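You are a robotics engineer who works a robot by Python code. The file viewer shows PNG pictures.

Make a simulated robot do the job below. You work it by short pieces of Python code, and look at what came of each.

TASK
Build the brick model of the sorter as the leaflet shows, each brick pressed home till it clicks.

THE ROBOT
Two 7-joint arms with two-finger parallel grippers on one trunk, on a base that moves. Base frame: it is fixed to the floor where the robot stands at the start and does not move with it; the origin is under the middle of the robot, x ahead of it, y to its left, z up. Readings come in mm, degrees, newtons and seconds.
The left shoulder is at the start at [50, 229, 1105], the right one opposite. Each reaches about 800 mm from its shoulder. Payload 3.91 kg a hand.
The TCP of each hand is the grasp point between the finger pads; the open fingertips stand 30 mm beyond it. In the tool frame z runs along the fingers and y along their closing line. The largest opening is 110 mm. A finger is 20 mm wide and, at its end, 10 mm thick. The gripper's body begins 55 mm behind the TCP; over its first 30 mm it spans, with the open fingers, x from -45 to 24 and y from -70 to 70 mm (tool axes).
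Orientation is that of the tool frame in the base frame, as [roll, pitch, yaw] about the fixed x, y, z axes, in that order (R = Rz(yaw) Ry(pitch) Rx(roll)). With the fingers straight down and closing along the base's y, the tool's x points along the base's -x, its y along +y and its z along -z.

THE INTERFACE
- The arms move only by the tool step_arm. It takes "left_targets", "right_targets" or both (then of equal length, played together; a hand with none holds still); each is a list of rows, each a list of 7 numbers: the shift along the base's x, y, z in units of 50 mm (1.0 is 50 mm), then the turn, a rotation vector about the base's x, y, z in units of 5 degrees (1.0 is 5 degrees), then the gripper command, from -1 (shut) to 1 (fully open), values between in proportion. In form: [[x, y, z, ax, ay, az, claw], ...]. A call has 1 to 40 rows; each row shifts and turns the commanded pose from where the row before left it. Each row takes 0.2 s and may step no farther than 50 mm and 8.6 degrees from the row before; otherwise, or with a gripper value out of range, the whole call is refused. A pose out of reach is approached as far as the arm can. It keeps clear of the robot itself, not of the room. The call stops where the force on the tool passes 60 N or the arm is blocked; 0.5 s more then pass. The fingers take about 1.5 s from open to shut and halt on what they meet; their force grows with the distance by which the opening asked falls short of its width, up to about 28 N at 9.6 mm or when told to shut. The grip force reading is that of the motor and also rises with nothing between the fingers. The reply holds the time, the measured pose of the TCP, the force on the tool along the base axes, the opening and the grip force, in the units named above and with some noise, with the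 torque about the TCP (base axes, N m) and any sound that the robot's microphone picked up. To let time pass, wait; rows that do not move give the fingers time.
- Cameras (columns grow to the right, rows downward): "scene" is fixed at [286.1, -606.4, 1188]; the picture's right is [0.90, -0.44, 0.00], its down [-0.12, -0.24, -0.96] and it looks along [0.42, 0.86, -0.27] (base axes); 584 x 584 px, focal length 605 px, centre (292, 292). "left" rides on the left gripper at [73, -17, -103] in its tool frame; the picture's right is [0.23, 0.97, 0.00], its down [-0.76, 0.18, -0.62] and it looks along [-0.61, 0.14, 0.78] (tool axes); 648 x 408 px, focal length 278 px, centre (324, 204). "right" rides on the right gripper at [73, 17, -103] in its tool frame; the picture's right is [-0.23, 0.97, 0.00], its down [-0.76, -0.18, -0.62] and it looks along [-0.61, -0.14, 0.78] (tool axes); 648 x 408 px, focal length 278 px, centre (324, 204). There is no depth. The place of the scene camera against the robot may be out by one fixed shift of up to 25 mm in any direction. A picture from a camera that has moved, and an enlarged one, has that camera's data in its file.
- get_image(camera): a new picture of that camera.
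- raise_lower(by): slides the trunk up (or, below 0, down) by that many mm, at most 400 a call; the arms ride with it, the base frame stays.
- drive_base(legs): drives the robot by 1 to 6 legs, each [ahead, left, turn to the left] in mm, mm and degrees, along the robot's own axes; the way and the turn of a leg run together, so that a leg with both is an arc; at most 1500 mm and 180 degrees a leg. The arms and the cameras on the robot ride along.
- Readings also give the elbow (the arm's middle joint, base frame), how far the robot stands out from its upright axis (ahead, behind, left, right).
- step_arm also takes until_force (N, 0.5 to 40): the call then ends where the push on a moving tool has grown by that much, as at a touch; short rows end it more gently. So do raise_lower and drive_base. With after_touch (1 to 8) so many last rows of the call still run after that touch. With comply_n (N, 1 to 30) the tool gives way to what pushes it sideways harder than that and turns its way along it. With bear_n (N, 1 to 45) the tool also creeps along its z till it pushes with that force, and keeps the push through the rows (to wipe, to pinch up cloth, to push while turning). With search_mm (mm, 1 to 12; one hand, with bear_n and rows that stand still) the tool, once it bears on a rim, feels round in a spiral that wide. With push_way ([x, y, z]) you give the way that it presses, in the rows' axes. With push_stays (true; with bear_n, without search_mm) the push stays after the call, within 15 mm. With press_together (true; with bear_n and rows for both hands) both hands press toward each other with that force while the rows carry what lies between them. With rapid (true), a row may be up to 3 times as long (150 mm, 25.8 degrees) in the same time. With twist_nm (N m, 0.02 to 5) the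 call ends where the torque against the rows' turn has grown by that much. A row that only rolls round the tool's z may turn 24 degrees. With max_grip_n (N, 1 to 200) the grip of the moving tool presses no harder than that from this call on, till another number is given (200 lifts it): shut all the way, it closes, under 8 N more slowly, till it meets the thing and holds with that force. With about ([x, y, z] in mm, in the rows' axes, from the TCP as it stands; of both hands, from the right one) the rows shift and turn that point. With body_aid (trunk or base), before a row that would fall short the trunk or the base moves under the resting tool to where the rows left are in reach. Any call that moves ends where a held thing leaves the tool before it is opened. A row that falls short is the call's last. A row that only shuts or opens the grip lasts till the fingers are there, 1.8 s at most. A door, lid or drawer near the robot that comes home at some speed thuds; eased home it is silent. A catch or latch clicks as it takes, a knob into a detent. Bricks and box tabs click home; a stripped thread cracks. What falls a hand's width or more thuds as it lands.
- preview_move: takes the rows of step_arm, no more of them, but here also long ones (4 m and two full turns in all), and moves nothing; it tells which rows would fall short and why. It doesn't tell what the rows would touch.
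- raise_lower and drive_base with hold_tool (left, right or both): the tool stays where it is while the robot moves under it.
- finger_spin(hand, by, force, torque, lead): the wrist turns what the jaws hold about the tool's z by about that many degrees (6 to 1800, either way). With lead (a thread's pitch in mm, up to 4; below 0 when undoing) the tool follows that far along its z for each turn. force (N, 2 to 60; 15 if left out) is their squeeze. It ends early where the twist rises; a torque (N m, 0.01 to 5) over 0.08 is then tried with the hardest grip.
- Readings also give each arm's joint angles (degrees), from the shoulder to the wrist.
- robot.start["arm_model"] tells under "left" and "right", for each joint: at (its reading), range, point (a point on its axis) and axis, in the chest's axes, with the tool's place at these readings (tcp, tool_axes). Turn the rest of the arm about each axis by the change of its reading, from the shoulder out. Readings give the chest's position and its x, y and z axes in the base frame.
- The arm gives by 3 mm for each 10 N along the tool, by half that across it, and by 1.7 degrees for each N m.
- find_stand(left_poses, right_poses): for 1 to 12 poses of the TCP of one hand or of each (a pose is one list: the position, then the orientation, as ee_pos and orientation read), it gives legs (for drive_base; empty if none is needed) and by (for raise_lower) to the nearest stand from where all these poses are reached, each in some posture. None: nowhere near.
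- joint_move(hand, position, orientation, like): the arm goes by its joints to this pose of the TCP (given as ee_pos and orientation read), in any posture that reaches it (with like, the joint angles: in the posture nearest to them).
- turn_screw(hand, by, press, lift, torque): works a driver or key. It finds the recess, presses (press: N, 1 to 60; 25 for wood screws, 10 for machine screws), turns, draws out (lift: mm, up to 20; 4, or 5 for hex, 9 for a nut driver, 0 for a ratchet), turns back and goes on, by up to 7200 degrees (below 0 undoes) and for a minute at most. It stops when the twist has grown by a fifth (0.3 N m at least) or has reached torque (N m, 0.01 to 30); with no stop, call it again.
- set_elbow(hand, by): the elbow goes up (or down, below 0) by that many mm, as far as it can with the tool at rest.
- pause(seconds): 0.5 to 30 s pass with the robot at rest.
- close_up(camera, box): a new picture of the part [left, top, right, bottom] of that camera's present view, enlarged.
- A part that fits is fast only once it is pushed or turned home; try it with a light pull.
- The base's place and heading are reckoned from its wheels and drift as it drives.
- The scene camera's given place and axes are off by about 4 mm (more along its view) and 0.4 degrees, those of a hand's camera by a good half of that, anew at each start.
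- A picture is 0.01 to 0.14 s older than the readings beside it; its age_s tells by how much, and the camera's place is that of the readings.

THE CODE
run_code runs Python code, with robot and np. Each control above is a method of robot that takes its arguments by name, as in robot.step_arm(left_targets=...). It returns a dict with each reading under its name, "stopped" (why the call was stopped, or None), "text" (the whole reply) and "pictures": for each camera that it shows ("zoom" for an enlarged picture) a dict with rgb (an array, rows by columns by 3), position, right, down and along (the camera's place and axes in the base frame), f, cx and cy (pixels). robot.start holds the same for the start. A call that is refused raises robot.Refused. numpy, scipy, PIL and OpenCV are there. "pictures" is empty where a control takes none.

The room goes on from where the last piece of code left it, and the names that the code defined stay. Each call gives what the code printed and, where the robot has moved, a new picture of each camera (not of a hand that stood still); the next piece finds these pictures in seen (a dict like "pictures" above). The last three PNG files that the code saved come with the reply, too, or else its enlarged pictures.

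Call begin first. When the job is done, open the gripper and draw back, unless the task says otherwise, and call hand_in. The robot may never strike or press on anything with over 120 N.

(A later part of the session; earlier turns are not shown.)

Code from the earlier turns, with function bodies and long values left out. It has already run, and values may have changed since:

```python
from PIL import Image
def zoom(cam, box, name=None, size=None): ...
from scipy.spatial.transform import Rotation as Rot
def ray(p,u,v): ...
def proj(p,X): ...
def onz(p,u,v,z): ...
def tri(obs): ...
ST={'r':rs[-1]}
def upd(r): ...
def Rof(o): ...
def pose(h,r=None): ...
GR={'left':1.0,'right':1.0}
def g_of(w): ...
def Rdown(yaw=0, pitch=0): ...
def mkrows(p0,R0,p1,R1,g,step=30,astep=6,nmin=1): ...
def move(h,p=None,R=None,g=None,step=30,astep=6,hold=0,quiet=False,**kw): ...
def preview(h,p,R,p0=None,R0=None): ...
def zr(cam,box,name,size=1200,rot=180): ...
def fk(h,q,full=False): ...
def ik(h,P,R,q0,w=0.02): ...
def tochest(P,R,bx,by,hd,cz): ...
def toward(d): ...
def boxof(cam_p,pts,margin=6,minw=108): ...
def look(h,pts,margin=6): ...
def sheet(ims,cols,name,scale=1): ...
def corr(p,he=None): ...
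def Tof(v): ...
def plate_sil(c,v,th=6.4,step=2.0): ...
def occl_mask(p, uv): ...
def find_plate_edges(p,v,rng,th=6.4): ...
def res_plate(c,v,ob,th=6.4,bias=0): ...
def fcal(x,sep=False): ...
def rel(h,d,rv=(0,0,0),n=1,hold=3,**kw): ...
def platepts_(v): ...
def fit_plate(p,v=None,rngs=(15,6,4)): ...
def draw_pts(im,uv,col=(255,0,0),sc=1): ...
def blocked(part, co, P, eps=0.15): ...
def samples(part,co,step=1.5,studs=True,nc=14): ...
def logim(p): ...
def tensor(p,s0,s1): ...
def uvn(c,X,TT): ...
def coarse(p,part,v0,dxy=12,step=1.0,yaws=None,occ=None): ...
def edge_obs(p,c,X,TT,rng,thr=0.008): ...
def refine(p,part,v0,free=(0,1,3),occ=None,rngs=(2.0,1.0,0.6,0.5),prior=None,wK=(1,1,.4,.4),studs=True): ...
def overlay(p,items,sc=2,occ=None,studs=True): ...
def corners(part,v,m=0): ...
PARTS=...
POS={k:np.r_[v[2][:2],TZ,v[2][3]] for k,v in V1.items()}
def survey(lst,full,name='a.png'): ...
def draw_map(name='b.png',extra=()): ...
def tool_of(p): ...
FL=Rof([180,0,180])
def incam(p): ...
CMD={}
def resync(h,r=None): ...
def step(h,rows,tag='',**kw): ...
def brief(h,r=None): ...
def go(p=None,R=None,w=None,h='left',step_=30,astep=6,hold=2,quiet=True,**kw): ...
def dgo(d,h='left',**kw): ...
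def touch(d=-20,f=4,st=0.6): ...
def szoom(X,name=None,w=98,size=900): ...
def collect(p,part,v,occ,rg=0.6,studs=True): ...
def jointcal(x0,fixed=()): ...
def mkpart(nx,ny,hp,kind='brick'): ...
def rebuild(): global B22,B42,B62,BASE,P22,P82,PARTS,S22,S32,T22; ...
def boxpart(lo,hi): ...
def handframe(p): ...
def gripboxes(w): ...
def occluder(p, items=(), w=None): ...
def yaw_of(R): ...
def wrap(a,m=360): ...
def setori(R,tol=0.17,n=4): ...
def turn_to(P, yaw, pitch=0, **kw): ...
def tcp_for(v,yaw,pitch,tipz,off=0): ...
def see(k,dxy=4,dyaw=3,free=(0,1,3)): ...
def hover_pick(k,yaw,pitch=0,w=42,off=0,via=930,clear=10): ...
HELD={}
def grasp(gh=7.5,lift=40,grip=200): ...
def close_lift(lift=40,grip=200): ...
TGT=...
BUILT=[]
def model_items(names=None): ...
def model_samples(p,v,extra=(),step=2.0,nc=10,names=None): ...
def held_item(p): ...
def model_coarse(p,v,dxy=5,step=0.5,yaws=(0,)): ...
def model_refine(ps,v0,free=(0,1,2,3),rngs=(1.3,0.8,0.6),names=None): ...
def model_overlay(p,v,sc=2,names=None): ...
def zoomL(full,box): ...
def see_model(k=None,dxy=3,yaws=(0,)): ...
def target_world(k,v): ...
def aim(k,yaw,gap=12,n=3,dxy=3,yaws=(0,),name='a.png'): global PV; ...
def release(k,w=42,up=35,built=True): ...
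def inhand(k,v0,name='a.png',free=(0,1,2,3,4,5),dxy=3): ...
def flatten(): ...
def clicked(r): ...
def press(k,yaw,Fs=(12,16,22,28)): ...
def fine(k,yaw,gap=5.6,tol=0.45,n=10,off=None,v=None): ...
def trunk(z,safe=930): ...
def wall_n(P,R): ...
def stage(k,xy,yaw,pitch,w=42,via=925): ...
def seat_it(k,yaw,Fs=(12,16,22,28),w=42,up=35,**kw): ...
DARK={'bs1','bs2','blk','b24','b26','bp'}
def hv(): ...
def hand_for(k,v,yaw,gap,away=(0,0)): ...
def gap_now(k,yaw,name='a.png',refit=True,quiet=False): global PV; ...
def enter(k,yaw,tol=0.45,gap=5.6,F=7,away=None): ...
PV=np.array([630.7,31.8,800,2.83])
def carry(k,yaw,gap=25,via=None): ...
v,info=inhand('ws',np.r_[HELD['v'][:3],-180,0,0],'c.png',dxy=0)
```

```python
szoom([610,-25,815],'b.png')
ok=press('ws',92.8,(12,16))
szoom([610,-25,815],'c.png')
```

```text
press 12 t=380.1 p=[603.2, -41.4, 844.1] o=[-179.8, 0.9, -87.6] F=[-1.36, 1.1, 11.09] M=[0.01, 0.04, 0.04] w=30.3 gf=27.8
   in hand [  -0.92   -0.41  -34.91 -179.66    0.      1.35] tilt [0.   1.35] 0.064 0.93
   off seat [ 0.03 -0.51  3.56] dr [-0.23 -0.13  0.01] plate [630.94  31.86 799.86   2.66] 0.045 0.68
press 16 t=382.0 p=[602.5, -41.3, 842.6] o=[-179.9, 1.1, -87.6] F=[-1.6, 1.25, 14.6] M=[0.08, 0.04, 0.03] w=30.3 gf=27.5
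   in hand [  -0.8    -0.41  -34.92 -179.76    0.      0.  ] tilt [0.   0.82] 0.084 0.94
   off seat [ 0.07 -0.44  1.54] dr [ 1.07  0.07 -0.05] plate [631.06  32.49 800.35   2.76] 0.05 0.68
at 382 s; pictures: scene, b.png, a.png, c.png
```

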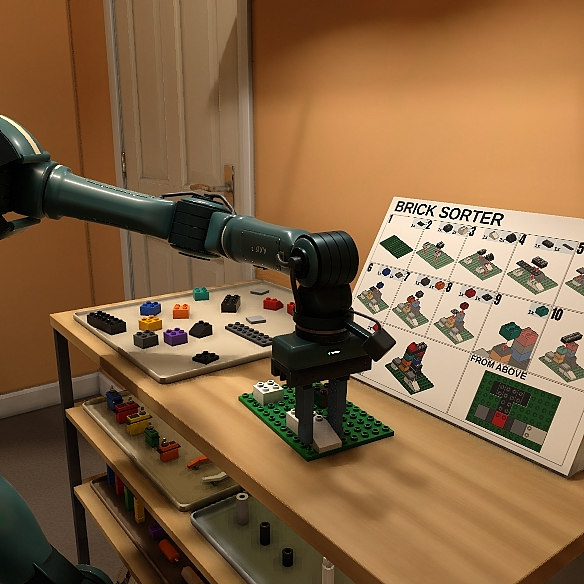

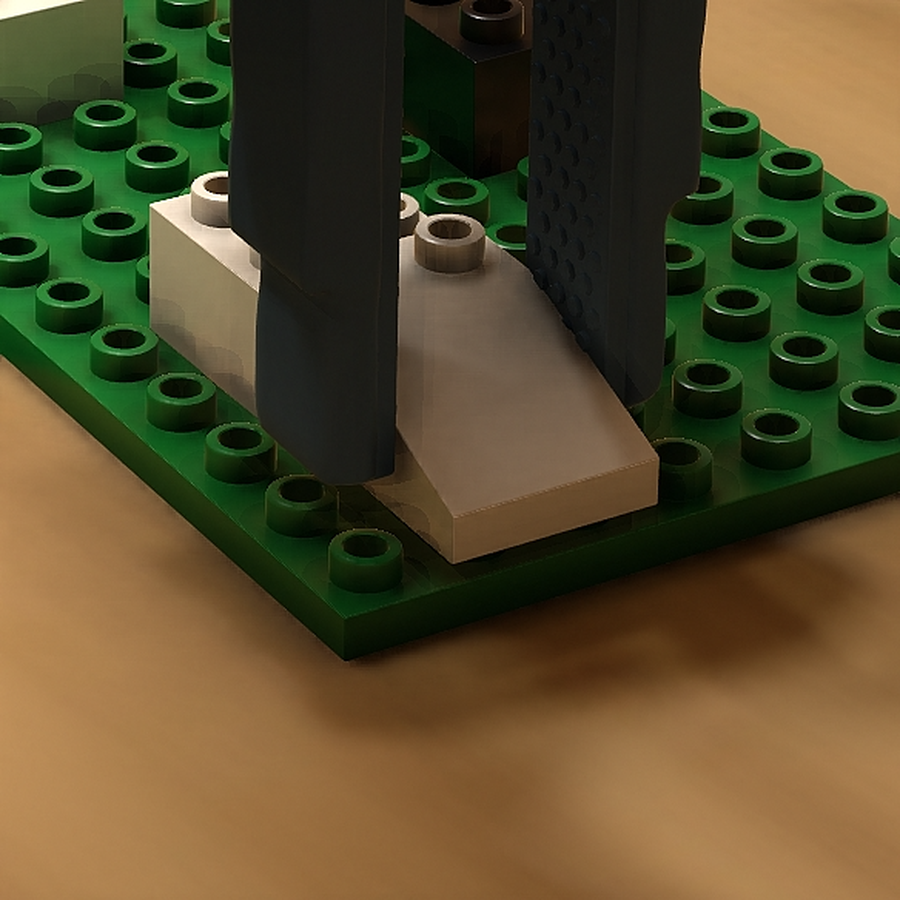

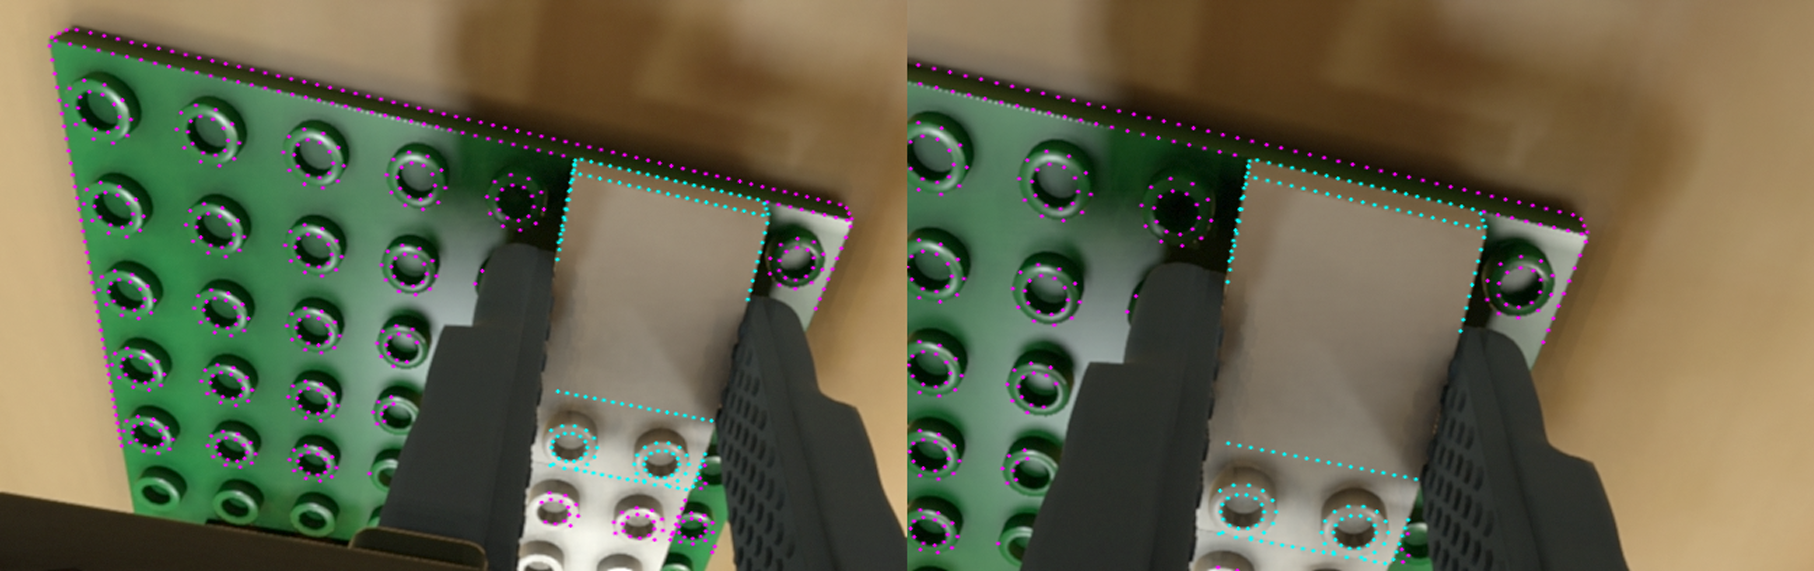

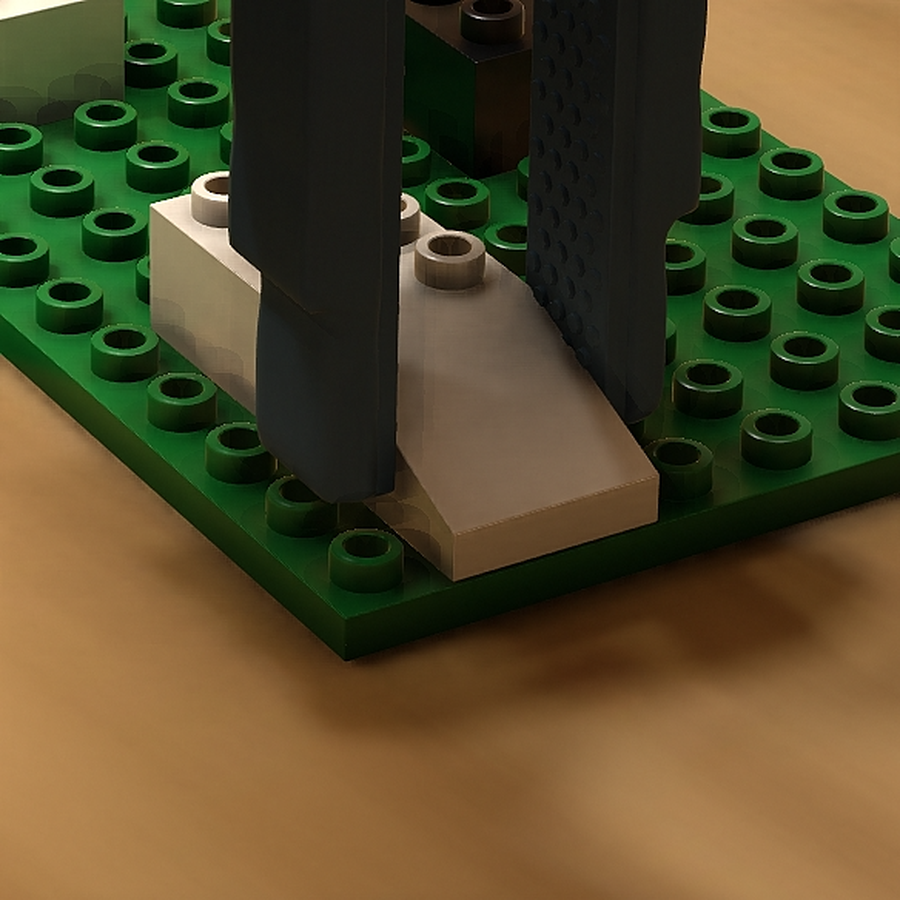

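```python
ok=press('ws',92.8,(21,26))
if ok:
    release('ws'); ps,v,info=see_model('ws'); print(v,info); sheet([model_overlay(p,v,1) for p in ps],2,'a.png',1.4)
szoom([610,-25,815],'c.png')
```

```text
press 21 t=383.8 p=[602.5, -41.2, 842.2] o=[-179.9, 0.8, -87.6] F=[-1.59, 2.59, 19.47] M=[-0.04, -0.02, 0.03] w=30.3 gf=28.1
   in hand [  -0.78   -0.33  -35.21 -179.65    0.      1.28] tilt [0.   1.28] 0.06 0.93
   off seat [-0.05 -0.38  0.71] dr [-0.39 -0.19  0.05] plate [631.7   31.74 799.19   2.68] 0.047 0.64
  >>  ['heard: click']
press 26 t=385.6 p=[601.9, -40.9, 841.7] o=[-179.7, 0.7, -87.5] F=[-0.33, 2.98, 24.77] M=[-0.03, 0.07, 0.08] w=30.3 gf=28.5
   in hand [  -0.88   -0.37  -34.92 -179.74    0.      1.67] tilt [0.   1.67] 0.053 0.95
   off seat [ 0.02 -0.41  0.54] dr [-0.93 -0.25 -0.01] plate [632.85  31.49 800.24   2.79] 0.046 0.66
eased t=387.4 p=[601.5, -41.0, 841.9] o=[-179.8, 1.1, -87.7] F=[0.21, 0.42, 5.33] M=[-0.16, -0.18, -0.02] w=30.3 gf=27.3
opened t=388.6 p=[601.8, -41.5, 840.9] o=[179.8, 1.3, -87.7] F=[-0.03, 0.26, 0.26] M=[-0.02, -0.02, 0.03] w=42.5 gf=0.0
raised t=389.8 p=[602.9, -41.5, 861.3] o=[179.9, 1.2, -87.6] F=[0.3, 0.2, 0.0] M=[-0.05, -0.02, 0.02] w=42.5 gf=0.1
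[630.148  31.944 800.318   2.718] {'n': 1830, 'frac': 0.96, 'ne': 775, 'mede': 0.091, 'med': 0.108, 'score': 0.67}
at 391 s; pictures: scene, left, a.png, c.png
```

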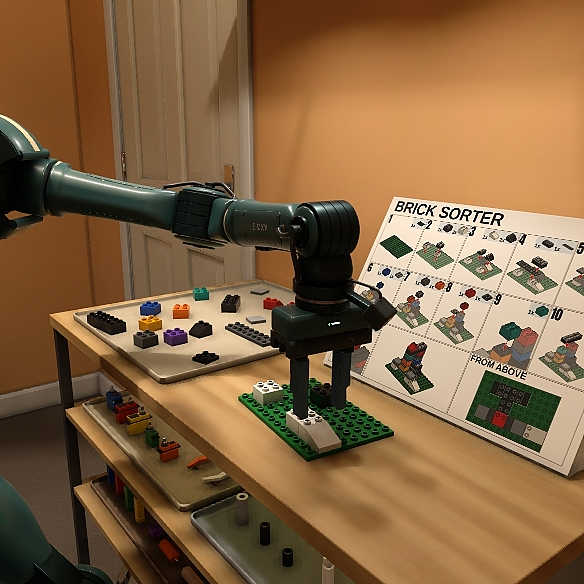

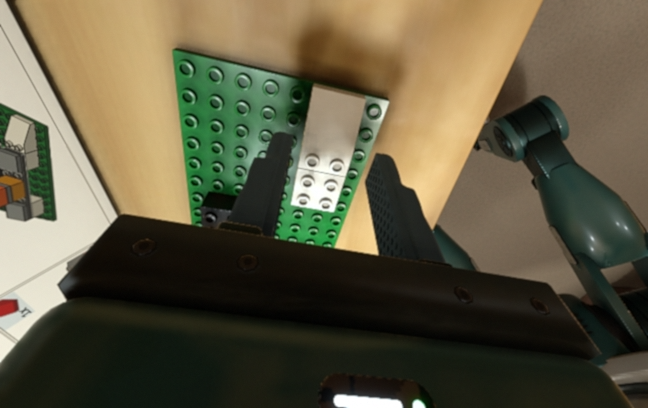

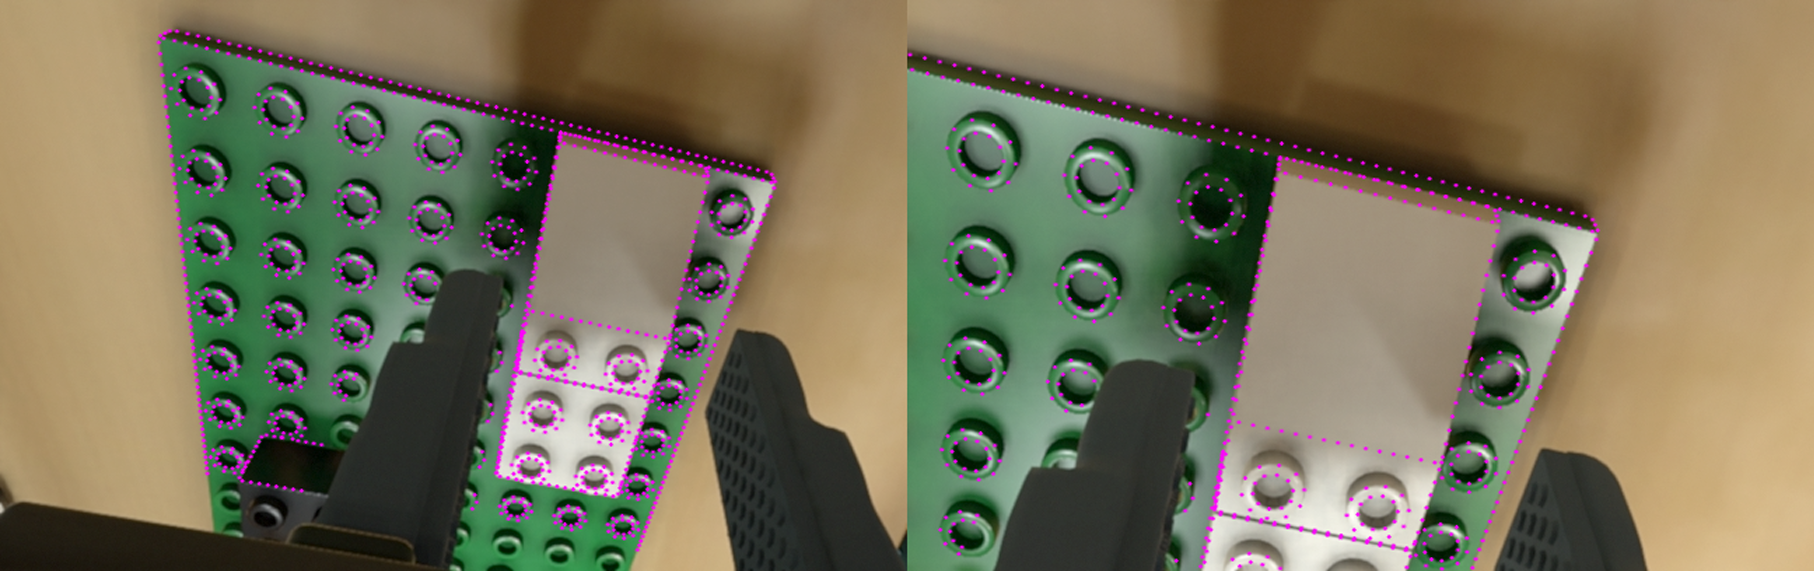

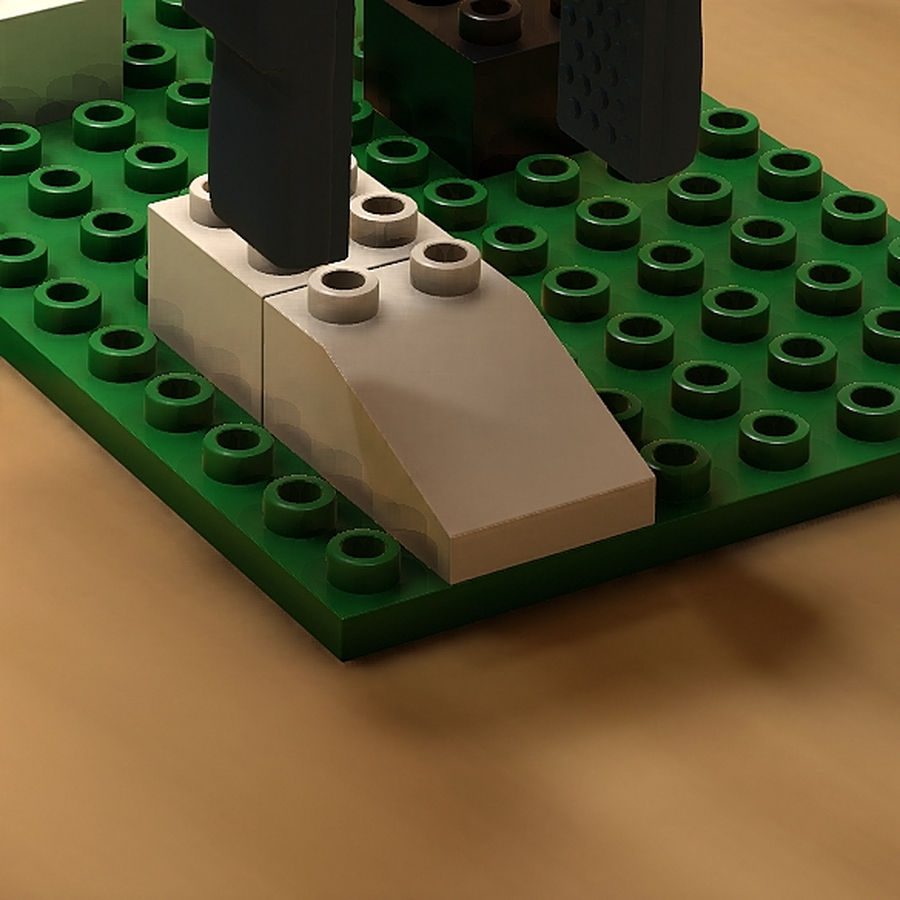

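```python
def measure_held(name=None,dxy=0):
    k=HELD['k']; v0=HELD['v'].copy(); v0[4]=0; v0[5]=HELD['pitch']
    v,info=inhand(k,v0,name,(0,1,2,3),dxy); p=ST['inh']; v2,info2=refine(p,PARTS[k],v,(0,1,2,3,5),occluder(p),rngs=(1.0,0.6,0.4),prior=np.array([0,0,0.1,0,0.2,0.1]))
    if abs(v2[5]-v[5])>2.5: print('   TILT CHANGED',v2); v=v2; HELD['pitch']=v2[5]
    HELD['v']=v; print('   in hand',v.round(2),'free pitch',v2[5].round(2),info['med'],info['frac'])
def inhand(k,v0,name='a.png',free=(0,1,2,3,5),dxy=3):
    part=PARTS[k]
    r=robot.get_image(camera='left'); full=dict(r['pictures']['left'],hand='left')
    z=zoomL(full,boxof(corr(incam(full)),corners(part,v0,3),2))
    p=incam(z); occ=occluder(p); v=np.array(v0,float); ST['inh']=p
    if dxy: v,s=coarse(p,part,v,dxy,0.4,None,occ)
    v,info=refine(p,part,v,[f for f in free if f<4],occ,rngs=(1.5,1.0,0.6),prior=np.array([0,0,0.1,0,0,0]))
    v,info=refine(p,part,v,free,occ,rngs=(0.8,0.6,0.4),prior=np.array([0,0,0.1,0,0.2,0.1]))
    if name: Image.fromarray(overlay(p,[(part,v)],2,occ)).save(name)
    return v,info
def close_lift(lift=40,grip=200):
    s=ST['pick']; k=s['k']
    GR['left']=-1; r=step('left',[[0]*6+[-1]]*4,max_grip_n=grip); print('closed',brief('left'))
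    tp,Rt=pose('left'); RH=(Rt*FL.inv())
    t=RH.inv().apply(POS[k][:3]-tp); t[1]=0; ry=np.degrees((RH.inv()*Rot.from_euler('z',s['yaw'],degrees=True)).as_rotvec())[1]
    v0=np.r_[t,round(wrap(POS[k][3]-s['yaw'])/90)*90,0,ry]
    if not 27<r['left_gripper_width']<33: raise RuntimeError('odd width')
    dgo([0,0,6],step_=3,hold=0); dgo([0,0,lift-6],step_=15,hold=3); print('lifted',brief('left'),'expected',v0.round(2))
    HELD.update(k=k,v=v0,pitch=ry); measure_held('a.png',3)
def gap_now(k,yaw,name='a.png',refit=True,quiet=False):
    global PV
    if refit: measure_held()
    ps,v,info=see_model(k,2); P,R=hand_for(k,v,yaw,0); tp,Rt=tool_of(ps[0]); Rp,_=Tof(v)
    if info['score']<0.15 or info['mede']>0.25:
        sheet([model_overlay(p,v,1) for p in ps],2,'a.png',1.4); raise RuntimeError(f'poor plate fit {v} {info}')
    RH,tH=handframe(ps[0]); off=Rp.T@(RH@hv()[:3]+tH-target_world(k,v)[1]); dr=np.degrees((Rt*R.inv()).as_rotvec()); ST['dr']=dr
    print('   off seat',off.round(2),'dr',dr.round(2),'plate',v.round(2),info['mede'],info['score'])
    PV=np.r_[v[:2],800,v[3]]
    if name: sheet([model_overlay(p,v,1) for p in ps],2,name,1.4)
    return off,v
def fetch(k,yaw,pitch=0,**kw):
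    top=800+max([TGT[b][2]+PARTS[b]['H'] for b in BUILT]+[6.4]); via=max(925,top+30+30); p0=CMD['left'][0]
    go([p0[0],p0[1],max(via,p0[2])],hold=0); y0=(yaw_of(CMD['left'][1])+45)%360-45
    if p0[1]<200: turn_to([650,270,max(via,p0[2])],(y0+yaw)/2)
    hover_pick(k,yaw,pitch,**kw)
fetch('bs1',19.2)
grasp(7)
carry('bs1',92.8,gap=35)
d,dr=aim('bs1',92.8,gap=27,n=3,dxy=6,yaws=(-1,-.5,0,.5,1),name='b.png')
```

```text
bs1 seen [604.1  410.45 804.   199.16] {'n': 216, 'frac': 0.98, 'med': 0.056, 'score': 0.79} d [-0.36  0.52  0.08] dyaw -0.5
bs1 seen [601.93 408.72 804.   199.36] {'n': 219, 'frac': 1.0, 'med': 0.073, 'score': 0.7} d [ 0.32 -0.31  1.3 ] dyaw 0.12
t=398.4 p=[600.9, 411.1, 867.2] o=[179.8, -0.1, -160.9] F=[-0.16, 0.39, 0.12] M=[0.02, 0.04, 0.05] w=42.5 gf=0.0 [60.9, 101.8, -75.1, 124.5, -93.0, 75.6, -101.2]
closed t=401.8 p=[603.5, 410.5, 839.0] o=[-179.8, 0.1, -160.9] F=[0.06, -0.01, -0.01] M=[-0.02, -0.06, 0.02] w=30.7 gf=27.8
lifted t=403.8 p=[603.3, 411.7, 879.9] o=[-179.8, 0.1, -160.8] F=[-0.17, -0.08, 0.22] M=[-0.02, 0.0, -0.02] w=30.7 gf=27.9 expected [  -2.13    0.    -35.   -180.      0.      0.1 ]
   in hand [  -0.51   -0.25  -35.99 -180.13    0.      0.1 ] free pitch 0.78 0.057 1.0
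carried t=409.1 p=[664.5, 19.7, 875.8] o=[179.8, 0.3, -86.8] F=[-0.01, 0.26, -0.36] M=[0.01, 0.02, -0.01] w=30.7 gf=27.8 [75.0, 24.4, -71.9, 69.3, -106.9, 96.4, -9.1]
plate [631.36  30.87 800.03   2.65] {'n': 1533, 'frac': 0.96, 'ne': 409, 'mede': 0.104, 'med': 0.117, 'score': 0.62} d [-0.52 -0.57 -7.27] dr [-0.19 -0.21 -0.42]
plate [631.02  32.47 800.7    2.71] {'n': 1473, 'frac': 0.95, 'ne': 407, 'mede': 0.102, 'med': 0.118, 'score': 0.59} d [ 0.13  0.3  -0.44] dr [-0.01  0.3   0.14]
plate [631.02  32.41 800.74   2.71] {'n': 1470, 'frac': 0.95, 'ne': 410, 'mede': 0.101, 'med': 0.114, 'score': 0.59} d [ 0.17  0.22 -0.43] dr [-0.11  0.19  0.15]
at 411 s; pictures: scene, left, a.png, b.png
```

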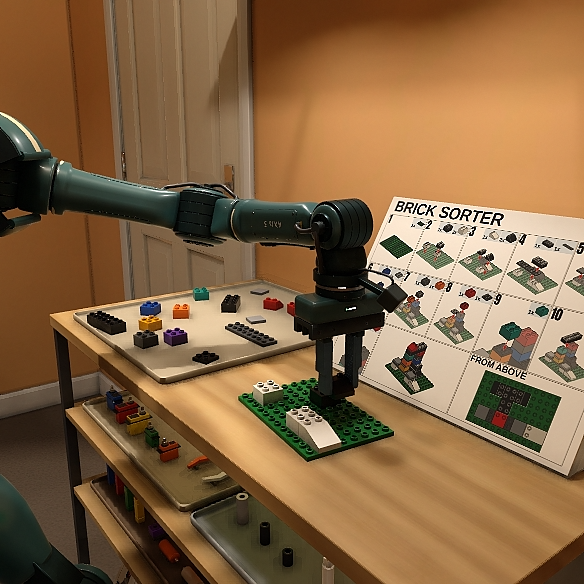

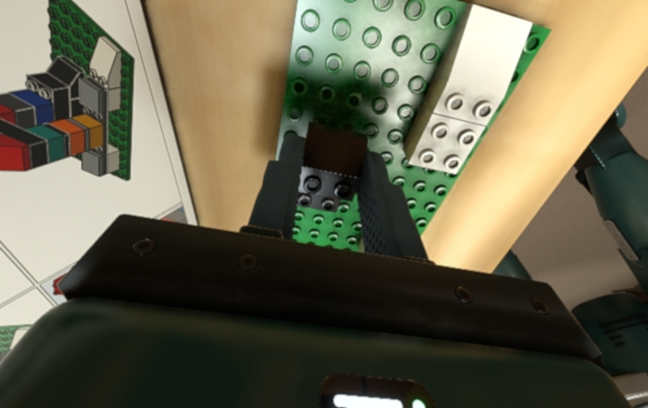

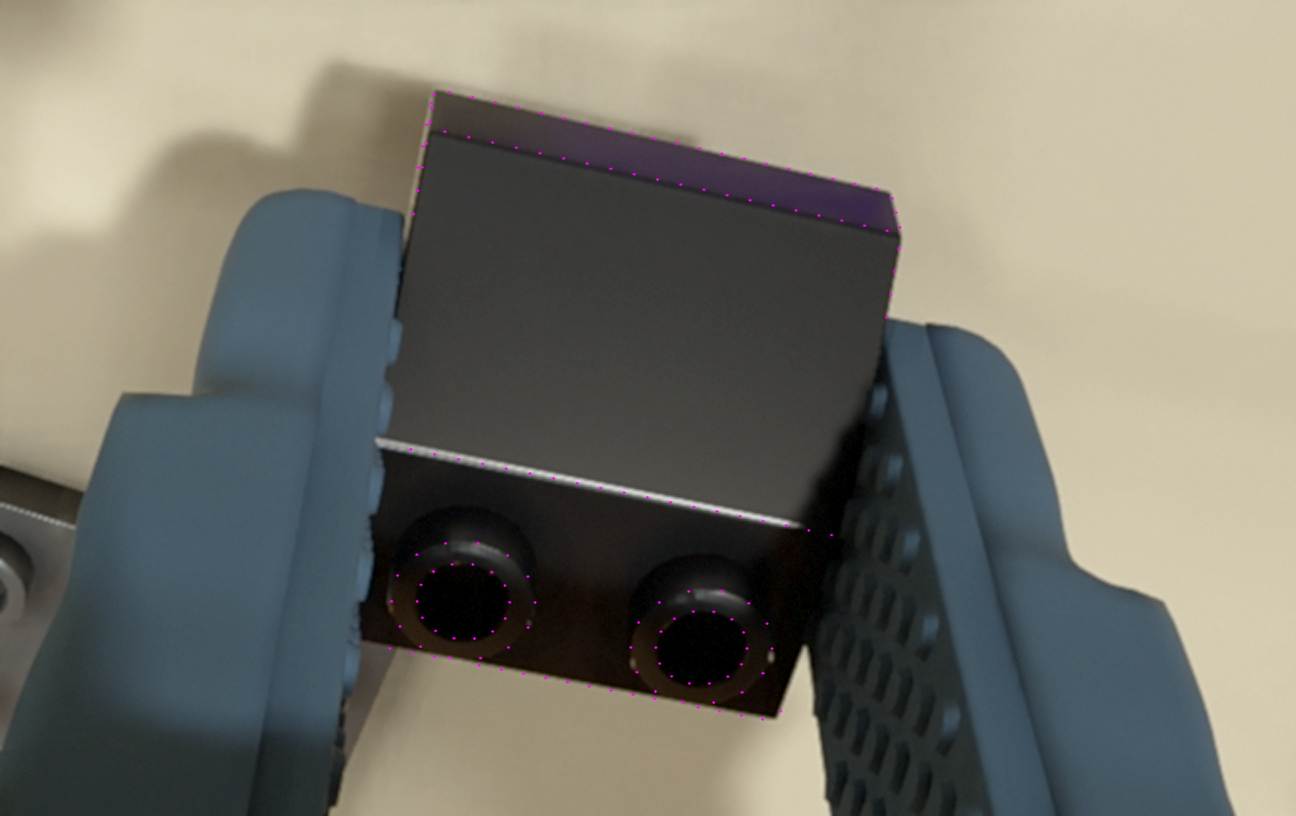

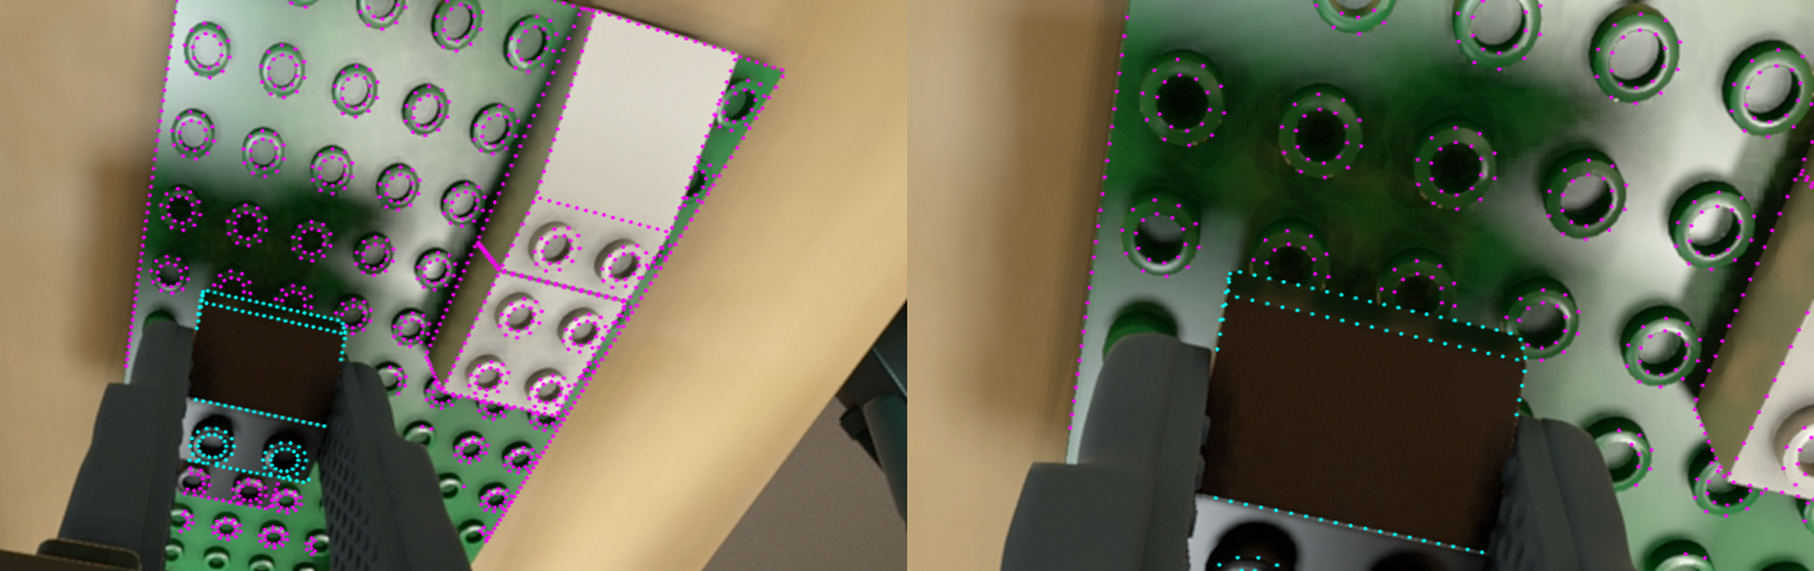

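```python
_mh=measure_held
def measure_held(name=None,dxy=0):
    v0=HELD['v'].copy(); _mh(name,dxy)
    if not dxy and abs(HELD['v'][:3]-v0[:3]).max()<0.8 and abs(HELD['v'][5]-v0[5])<1: HELD['v']=v0
def seat_it(k,yaw,Fs=(12,16,22,28),w=42,up=35,lim=3.9,**kw):
    off=enter(k,yaw,**kw)
    if off[2]<lim and press(k,yaw,Fs):
        release(k,w,up); ps,v,info=see_model(k); print('placed',k,v.round(2),info); sheet([model_overlay(p,v,1) for p in ps],2,'a.png',1.4); res=True
    else: print('NOT SEATED'); res=False
    szoom(target_world(k,PV)[1]+[10,20,12],'b.png'); return res
seat_it('bs1',92.8,away=(0,-2))
```

```text
in hand [  -0.49   -0.35  -36.12 -179.96    0.      0.1 ] free pitch 0.28 0.068 0.98
   off seat [ 0.59 -1.56  6.07] dr [ 0.37  0.25 -0.1 ] plate [630.71  31.11 800.15   2.71] 0.115 0.63
   off seat [ 0.1  -0.17  6.03] dr [ 0.2   0.25 -0.08] plate [630.1   32.32 800.38   2.61] 0.117 0.6
entered t=417.0 p=[663.9, 17.9, 845.5] o=[180.0, 0.3, -87.2] F=[-0.35, 0.8, 5.17] M=[0.03, -0.03, -0.02] w=30.7 gf=28.2
   in hand [  -0.39   -0.33  -36.29 -179.97    0.      0.1 ] free pitch 0.3 0.068 0.98
   off seat [0.09 0.01 3.25] dr [ 0.11  0.1  -0.08] plate [630.05  30.52 800.1    2.63] 0.115 0.63
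press 12 t=418.8 p=[664.1, 17.7, 844.0] o=[180.0, 0.3, -87.2] F=[-0.93, 2.09, 10.92] M=[0.1, 0.01, -0.01] w=30.7 gf=27.9
   in hand [  -0.34   -0.31  -36.36 -179.97    0.      0.1 ] free pitch 0.32 0.067 0.98
   off seat [0.08 0.   2.59] dr [ 0.17  0.16 -0.07] plate [631.59  31.1  800.64   2.57] 0.108 0.58
  >>  ['heard: click']
press 16 t=420.6 p=[663.9, 18.3, 841.8] o=[-179.9, 0.3, -87.2] F=[-1.29, 2.6, 14.16] M=[0.1, 0.03, 0.01] w=30.7 gf=28.3
   in hand [  -1.45   -0.49  -34.58 -180.35    0.      0.1 ] free pitch -1.31 0.11 0.96
   off seat [ 0.32 -0.96  1.58] dr [ 0.23 -0.02 -0.3 ] plate [630.28  31.68 800.57   2.67] 0.097 0.61
eased t=422.4 p=[663.9, 18.3, 841.9] o=[-179.9, 0.3, -87.2] F=[-0.17, 0.69, 3.82] M=[-0.03, -0.09, 0.0] w=30.7 gf=28.0
opened t=423.8 p=[664.1, 18.1, 840.6] o=[180.0, 0.3, -87.2] F=[-0.01, -0.09, 0.25] M=[0.03, 0.05, 0.0] w=42.5 gf=0.1
raised t=425.0 p=[664.2, 19.4, 861.2] o=[-179.9, 0.3, -87.2] F=[-0.9, 0.3, -0.3] M=[-0.01, 0.0, -0.04] w=42.5 gf=0.0
placed bs1 [631.46  30.43 801.46   2.64] {'n': 2082, 'frac': 0.96, 'ne': 767, 'mede': 0.144, 'med': 0.132, 'score': 0.54}
at 426 s; pictures: scene, left, a.png, b.png
```

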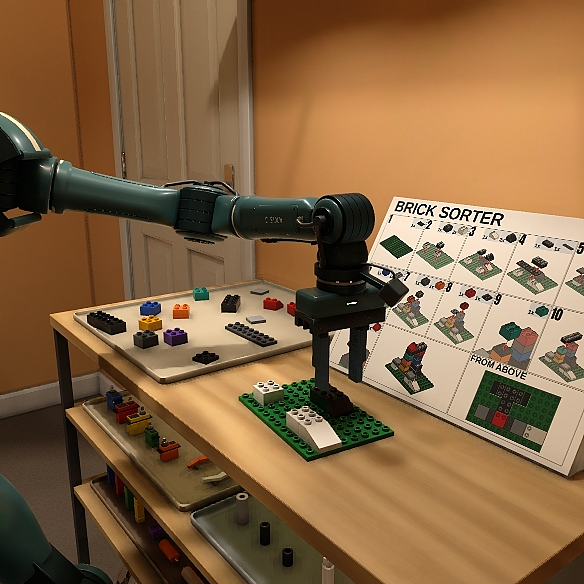

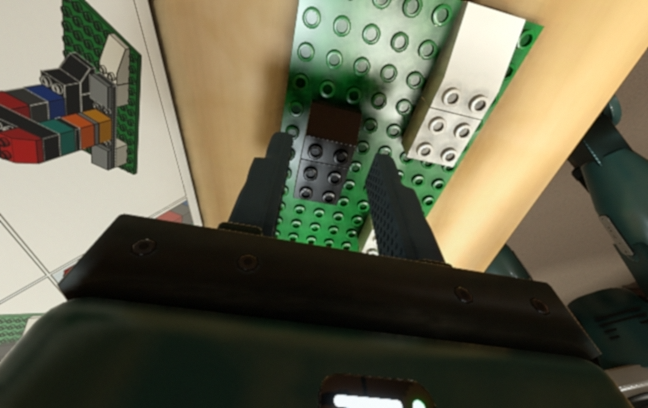

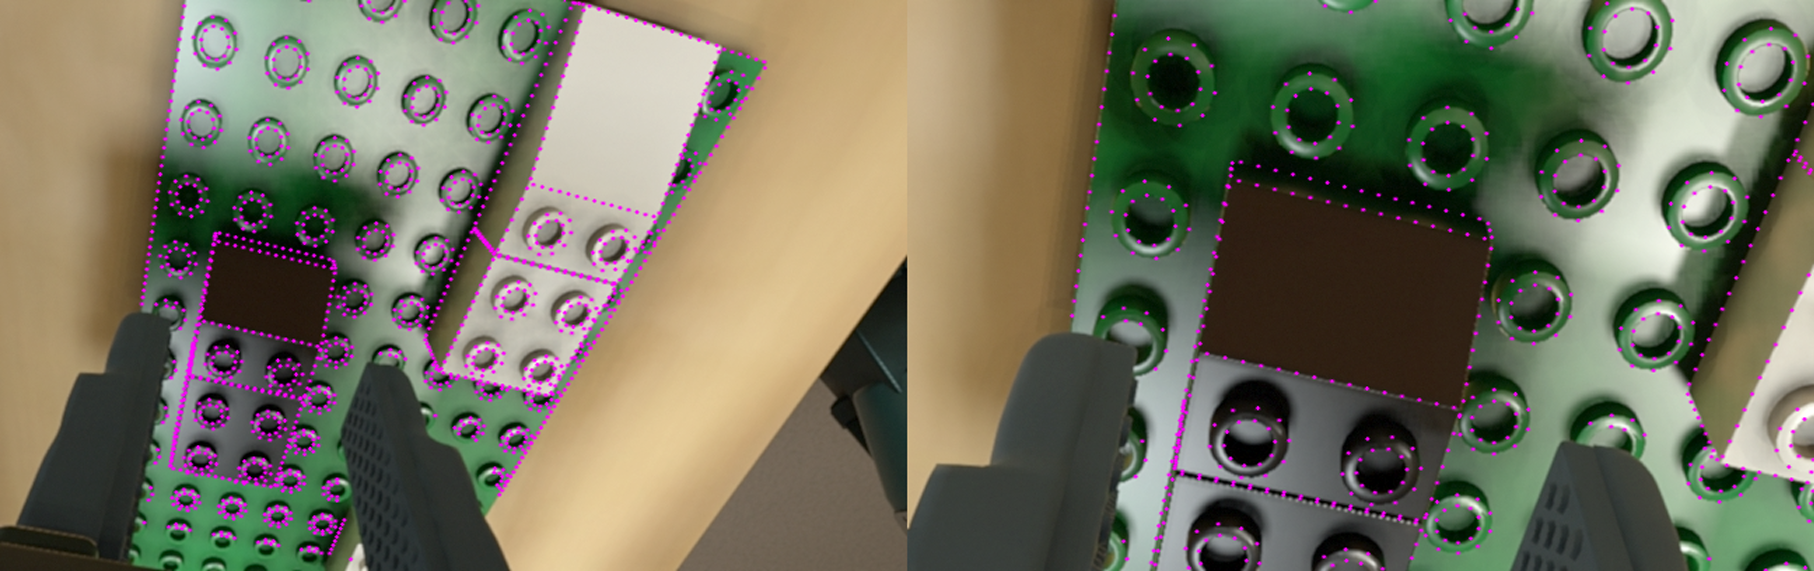

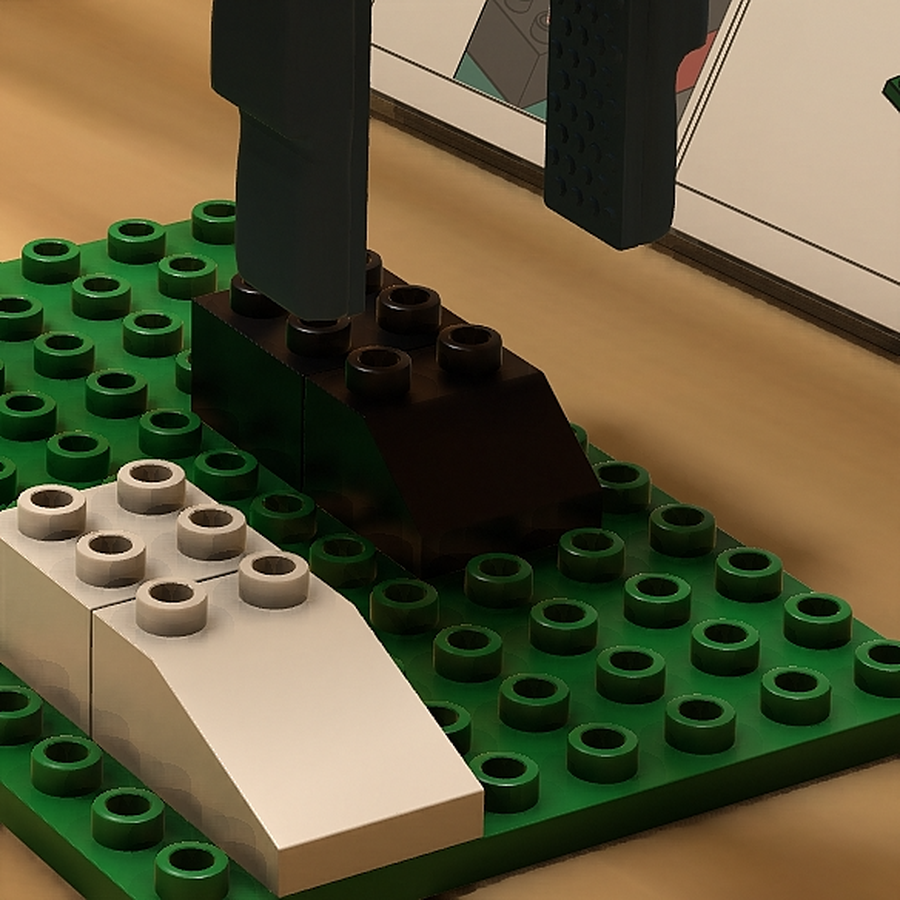

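```python
fetch('bs2',40.3)
grasp(7.5)
carry('bs2',92.7,gap=35)
d,dr=aim('bs2',92.7,gap=27,n=3,dxy=6,yaws=(-1,-.5,0,.5,1),name='b.png')
```

```text
bs2 seen [843.55 363.9  804.    40.5 ] {'n': 229, 'frac': 1.0, 'med': 0.079, 'score': 0.68} d [-3.17  2.13 -1.06] dyaw 0.37
bs2 seen [843.28 362.96 804.    40.46] {'n': 229, 'frac': 1.0, 'med': 0.073, 'score': 0.67} d [-1.05 -0.45  1.14] dyaw -0.15
bs2 seen [844.13 363.73 804.    40.43] {'n': 228, 'frac': 1.0, 'med': 0.095, 'score': 0.65} d [ 0.64  0.35 -0.92] dyaw -0.15
t=434.8 p=[843.0, 362.3, 867.8] o=[-180.0, 0.3, -139.3] F=[-0.34, 0.21, 0.1] M=[0.01, 0.01, 0.01] w=42.5 gf=0.0 [70.1, 60.0, -65.4, 56.4, -102.3, 90.3, -109.4]
closed t=438.2 p=[843.8, 362.0, 841.6] o=[180.0, -0.3, -139.9] F=[-0.16, -0.13, 0.18] M=[0.01, 0.01, 0.0] w=30.5 gf=28.1
lifted t=440.3 p=[842.1, 363.7, 881.4] o=[180.0, -0.3, -139.9] F=[0.03, 0.26, -0.43] M=[0.02, 0.04, -0.01] w=30.5 gf=28.2 expected [  1.56   0.   -37.59   0.     0.    -0.3 ]
   in hand [  0.33  -0.28 -38.75   0.15   0.    -0.3 ] free pitch -0.9 0.092 0.99
carried t=446.5 p=[659.3, 82.6, 878.1] o=[179.9, -0.4, -87.4] F=[-0.17, -0.39, -0.18] M=[-0.01, 0.01, 0.01] w=30.5 gf=27.6 [71.1, 36.5, -68.0, 85.1, -106.0, 98.4, -7.2]
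plate [631.39  32.17 800.33   2.79] {'n': 1694, 'frac': 0.97, 'ne': 549, 'mede': 0.13, 'med': 0.108, 'score': 0.65} d [ 2.35  0.15 -6.79] dr [ 0.1  -0.1   0.04]
plate [631.56  31.49 799.24   2.77] {'n': 1647, 'frac': 0.96, 'ne': 549, 'mede': 0.119, 'med': 0.116, 'score': 0.64} d [-0.97 -0.73  0.27] dr [ 0.1  -0.1   0.03]
plate [631.25  31.81 799.32   2.72] {'n': 1656, 'frac': 0.97, 'ne': 552, 'mede': 0.111, 'med': 0.114, 'score': 0.65} d [ 0.    1.19 -0.22] dr [-0.3  -0.01 -0.03]
at 448 s; pictures: scene, left, a.png, b.png
```

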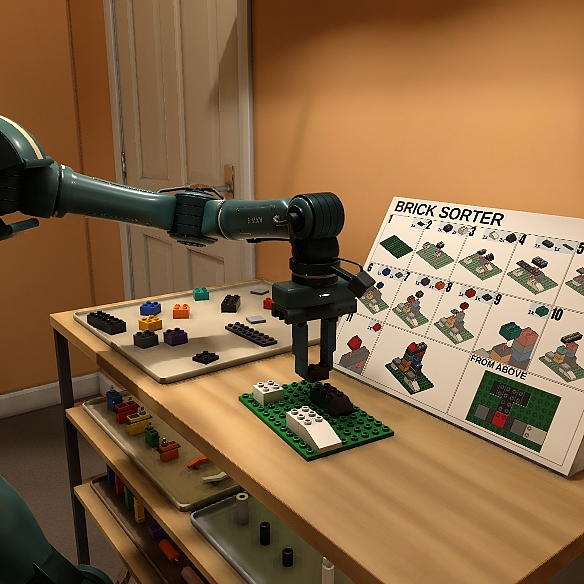

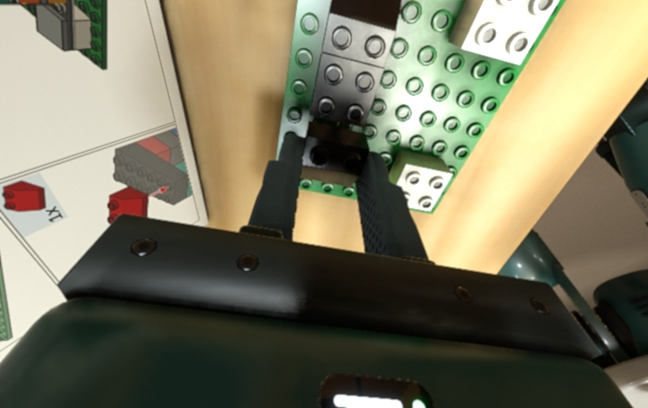

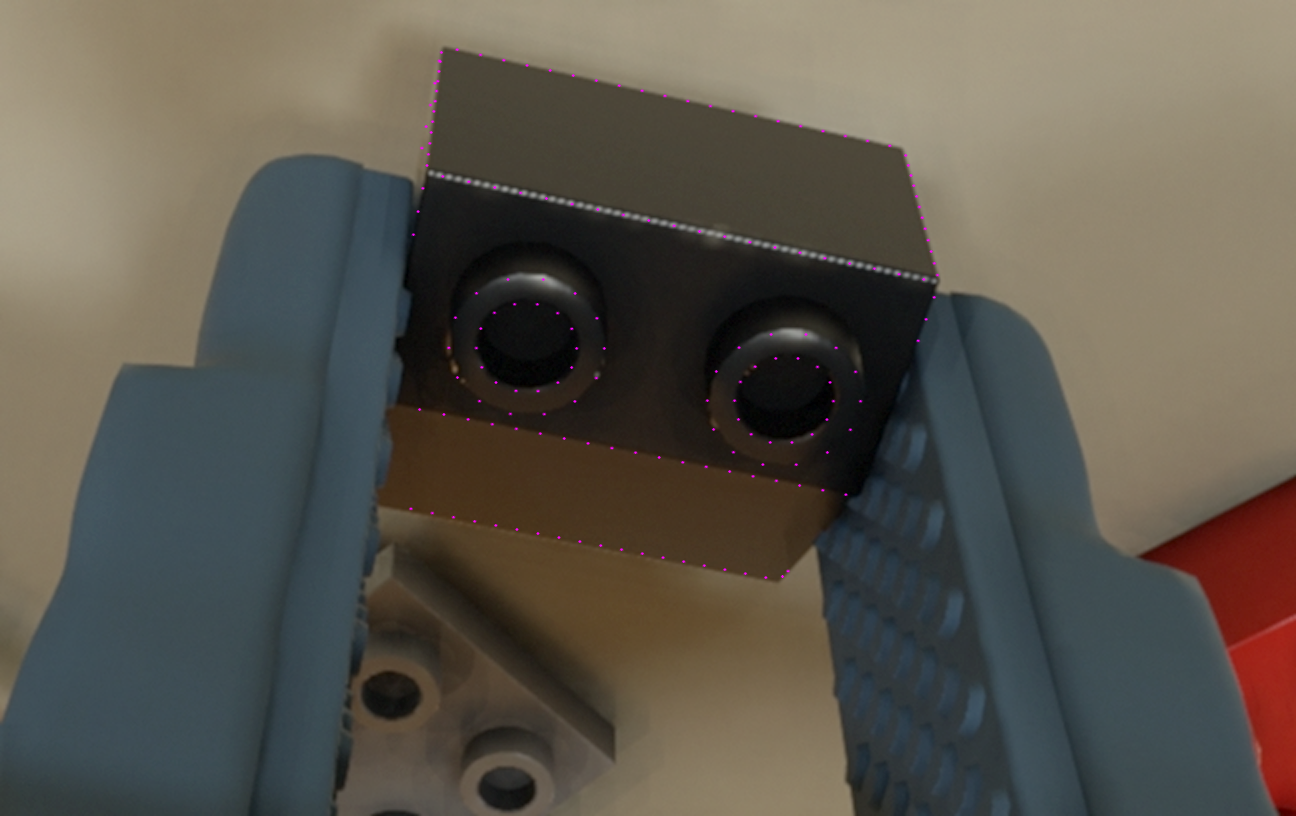

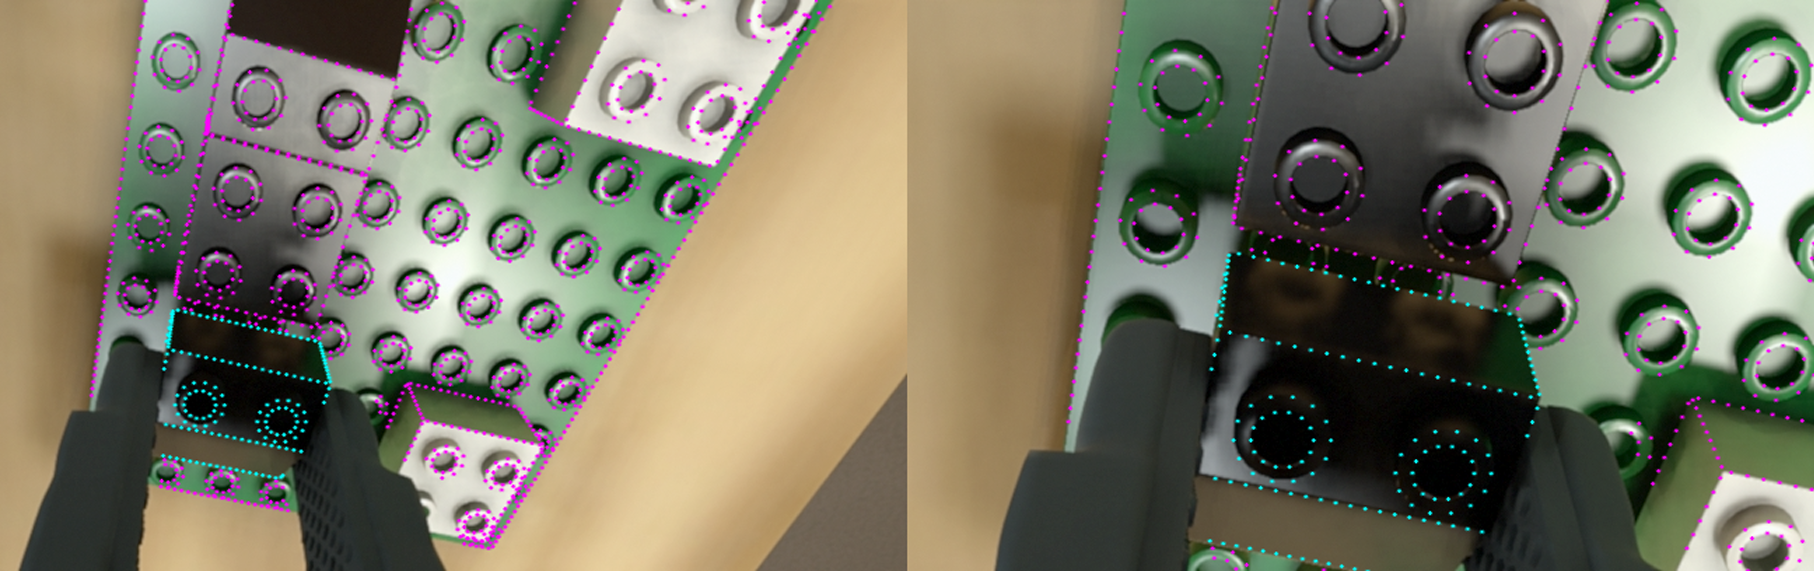

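```python
def measure_held(name=None,dxy=0):
    v0=HELD['v'].copy(); p0=HELD['pitch']; _mh(name,dxy)
    if not dxy: HELD['seen']=HELD['v']; HELD['v']=v0; HELD['pitch']=p0
seat_it('bs2',92.7,away=(0,2))
```

```text
in hand [ -0.56  -0.56 -37.29   0.71   0.    -0.3 ] free pitch -1.17 0.14 0.99
   off seat [1.12 2.82 8.42] dr [ 0.35 -0.09 -0.07] plate [631.45  31.23 799.59   2.79] 0.12 0.65
   off seat [0.12 0.76 4.62] dr [ 0.28 -0.1   0.01] plate [631.8   30.87 799.99   2.74] 0.109 0.65
   off seat [-0.42 -0.11  5.6 ] dr [ 0.32 -0.03 -0.02] plate [631.24  30.95 801.3    2.79] 0.119 0.59
entered t=455.2 p=[660.1, 81.1, 847.8] o=[-179.9, 0.0, -87.4] F=[-0.51, 1.06, 5.51] M=[0.07, 0.04, -0.04] w=30.5 gf=28.4
   in hand [ -0.3   -0.39 -37.78   0.29   0.    -0.3 ] free pitch -1.23 0.142 0.99
   off seat [-0.01 -0.03  3.24] dr [ 0.31 -0.14 -0.05] plate [630.81  30.67 798.91   2.86] 0.119 0.62
  >>  ['heard: click']
press 12 t=457.1 p=[660.2, 80.5, 844.6] o=[-179.9, 0.0, -87.4] F=[-0.78, 2.1, 9.93] M=[0.06, 0.0, 0.03] w=30.5 gf=27.9
   in hand [ -0.1   -0.33 -38.1    0.23   0.    -0.3 ] free pitch -1.09 0.097 0.97
   off seat [-0.   -0.05  0.34] dr [ 0.24 -0.17 -0.03] plate [630.82  31.5  800.9    2.75] 0.133 0.6
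eased t=458.9 p=[660.2, 80.5, 844.6] o=[-179.9, 0.0, -87.4] F=[-0.1, 0.34, 2.61] M=[0.01, 0.0, 0.02] w=30.5 gf=28.2
opened t=460.1 p=[660.5, 81.6, 844.4] o=[-179.9, 0.0, -87.4] F=[0.13, -0.03, 0.56] M=[0.02, -0.01, 0.03] w=42.6 gf=0.0
raised t=461.2 p=[660.7, 80.8, 866.3] o=[-179.9, -0.1, -87.4] F=[-0.2, -0.4, 0.2] M=[-0.02, -0.01, 0.02] w=42.6 gf=0.0
placed bs2 [630.53  30.09 800.27   2.67] {'n': 2090, 'frac': 0.97, 'ne': 729, 'mede': 0.146, 'med': 0.115, 'score': 0.63}
at 462 s; pictures: scene, left, a.png, b.png
```

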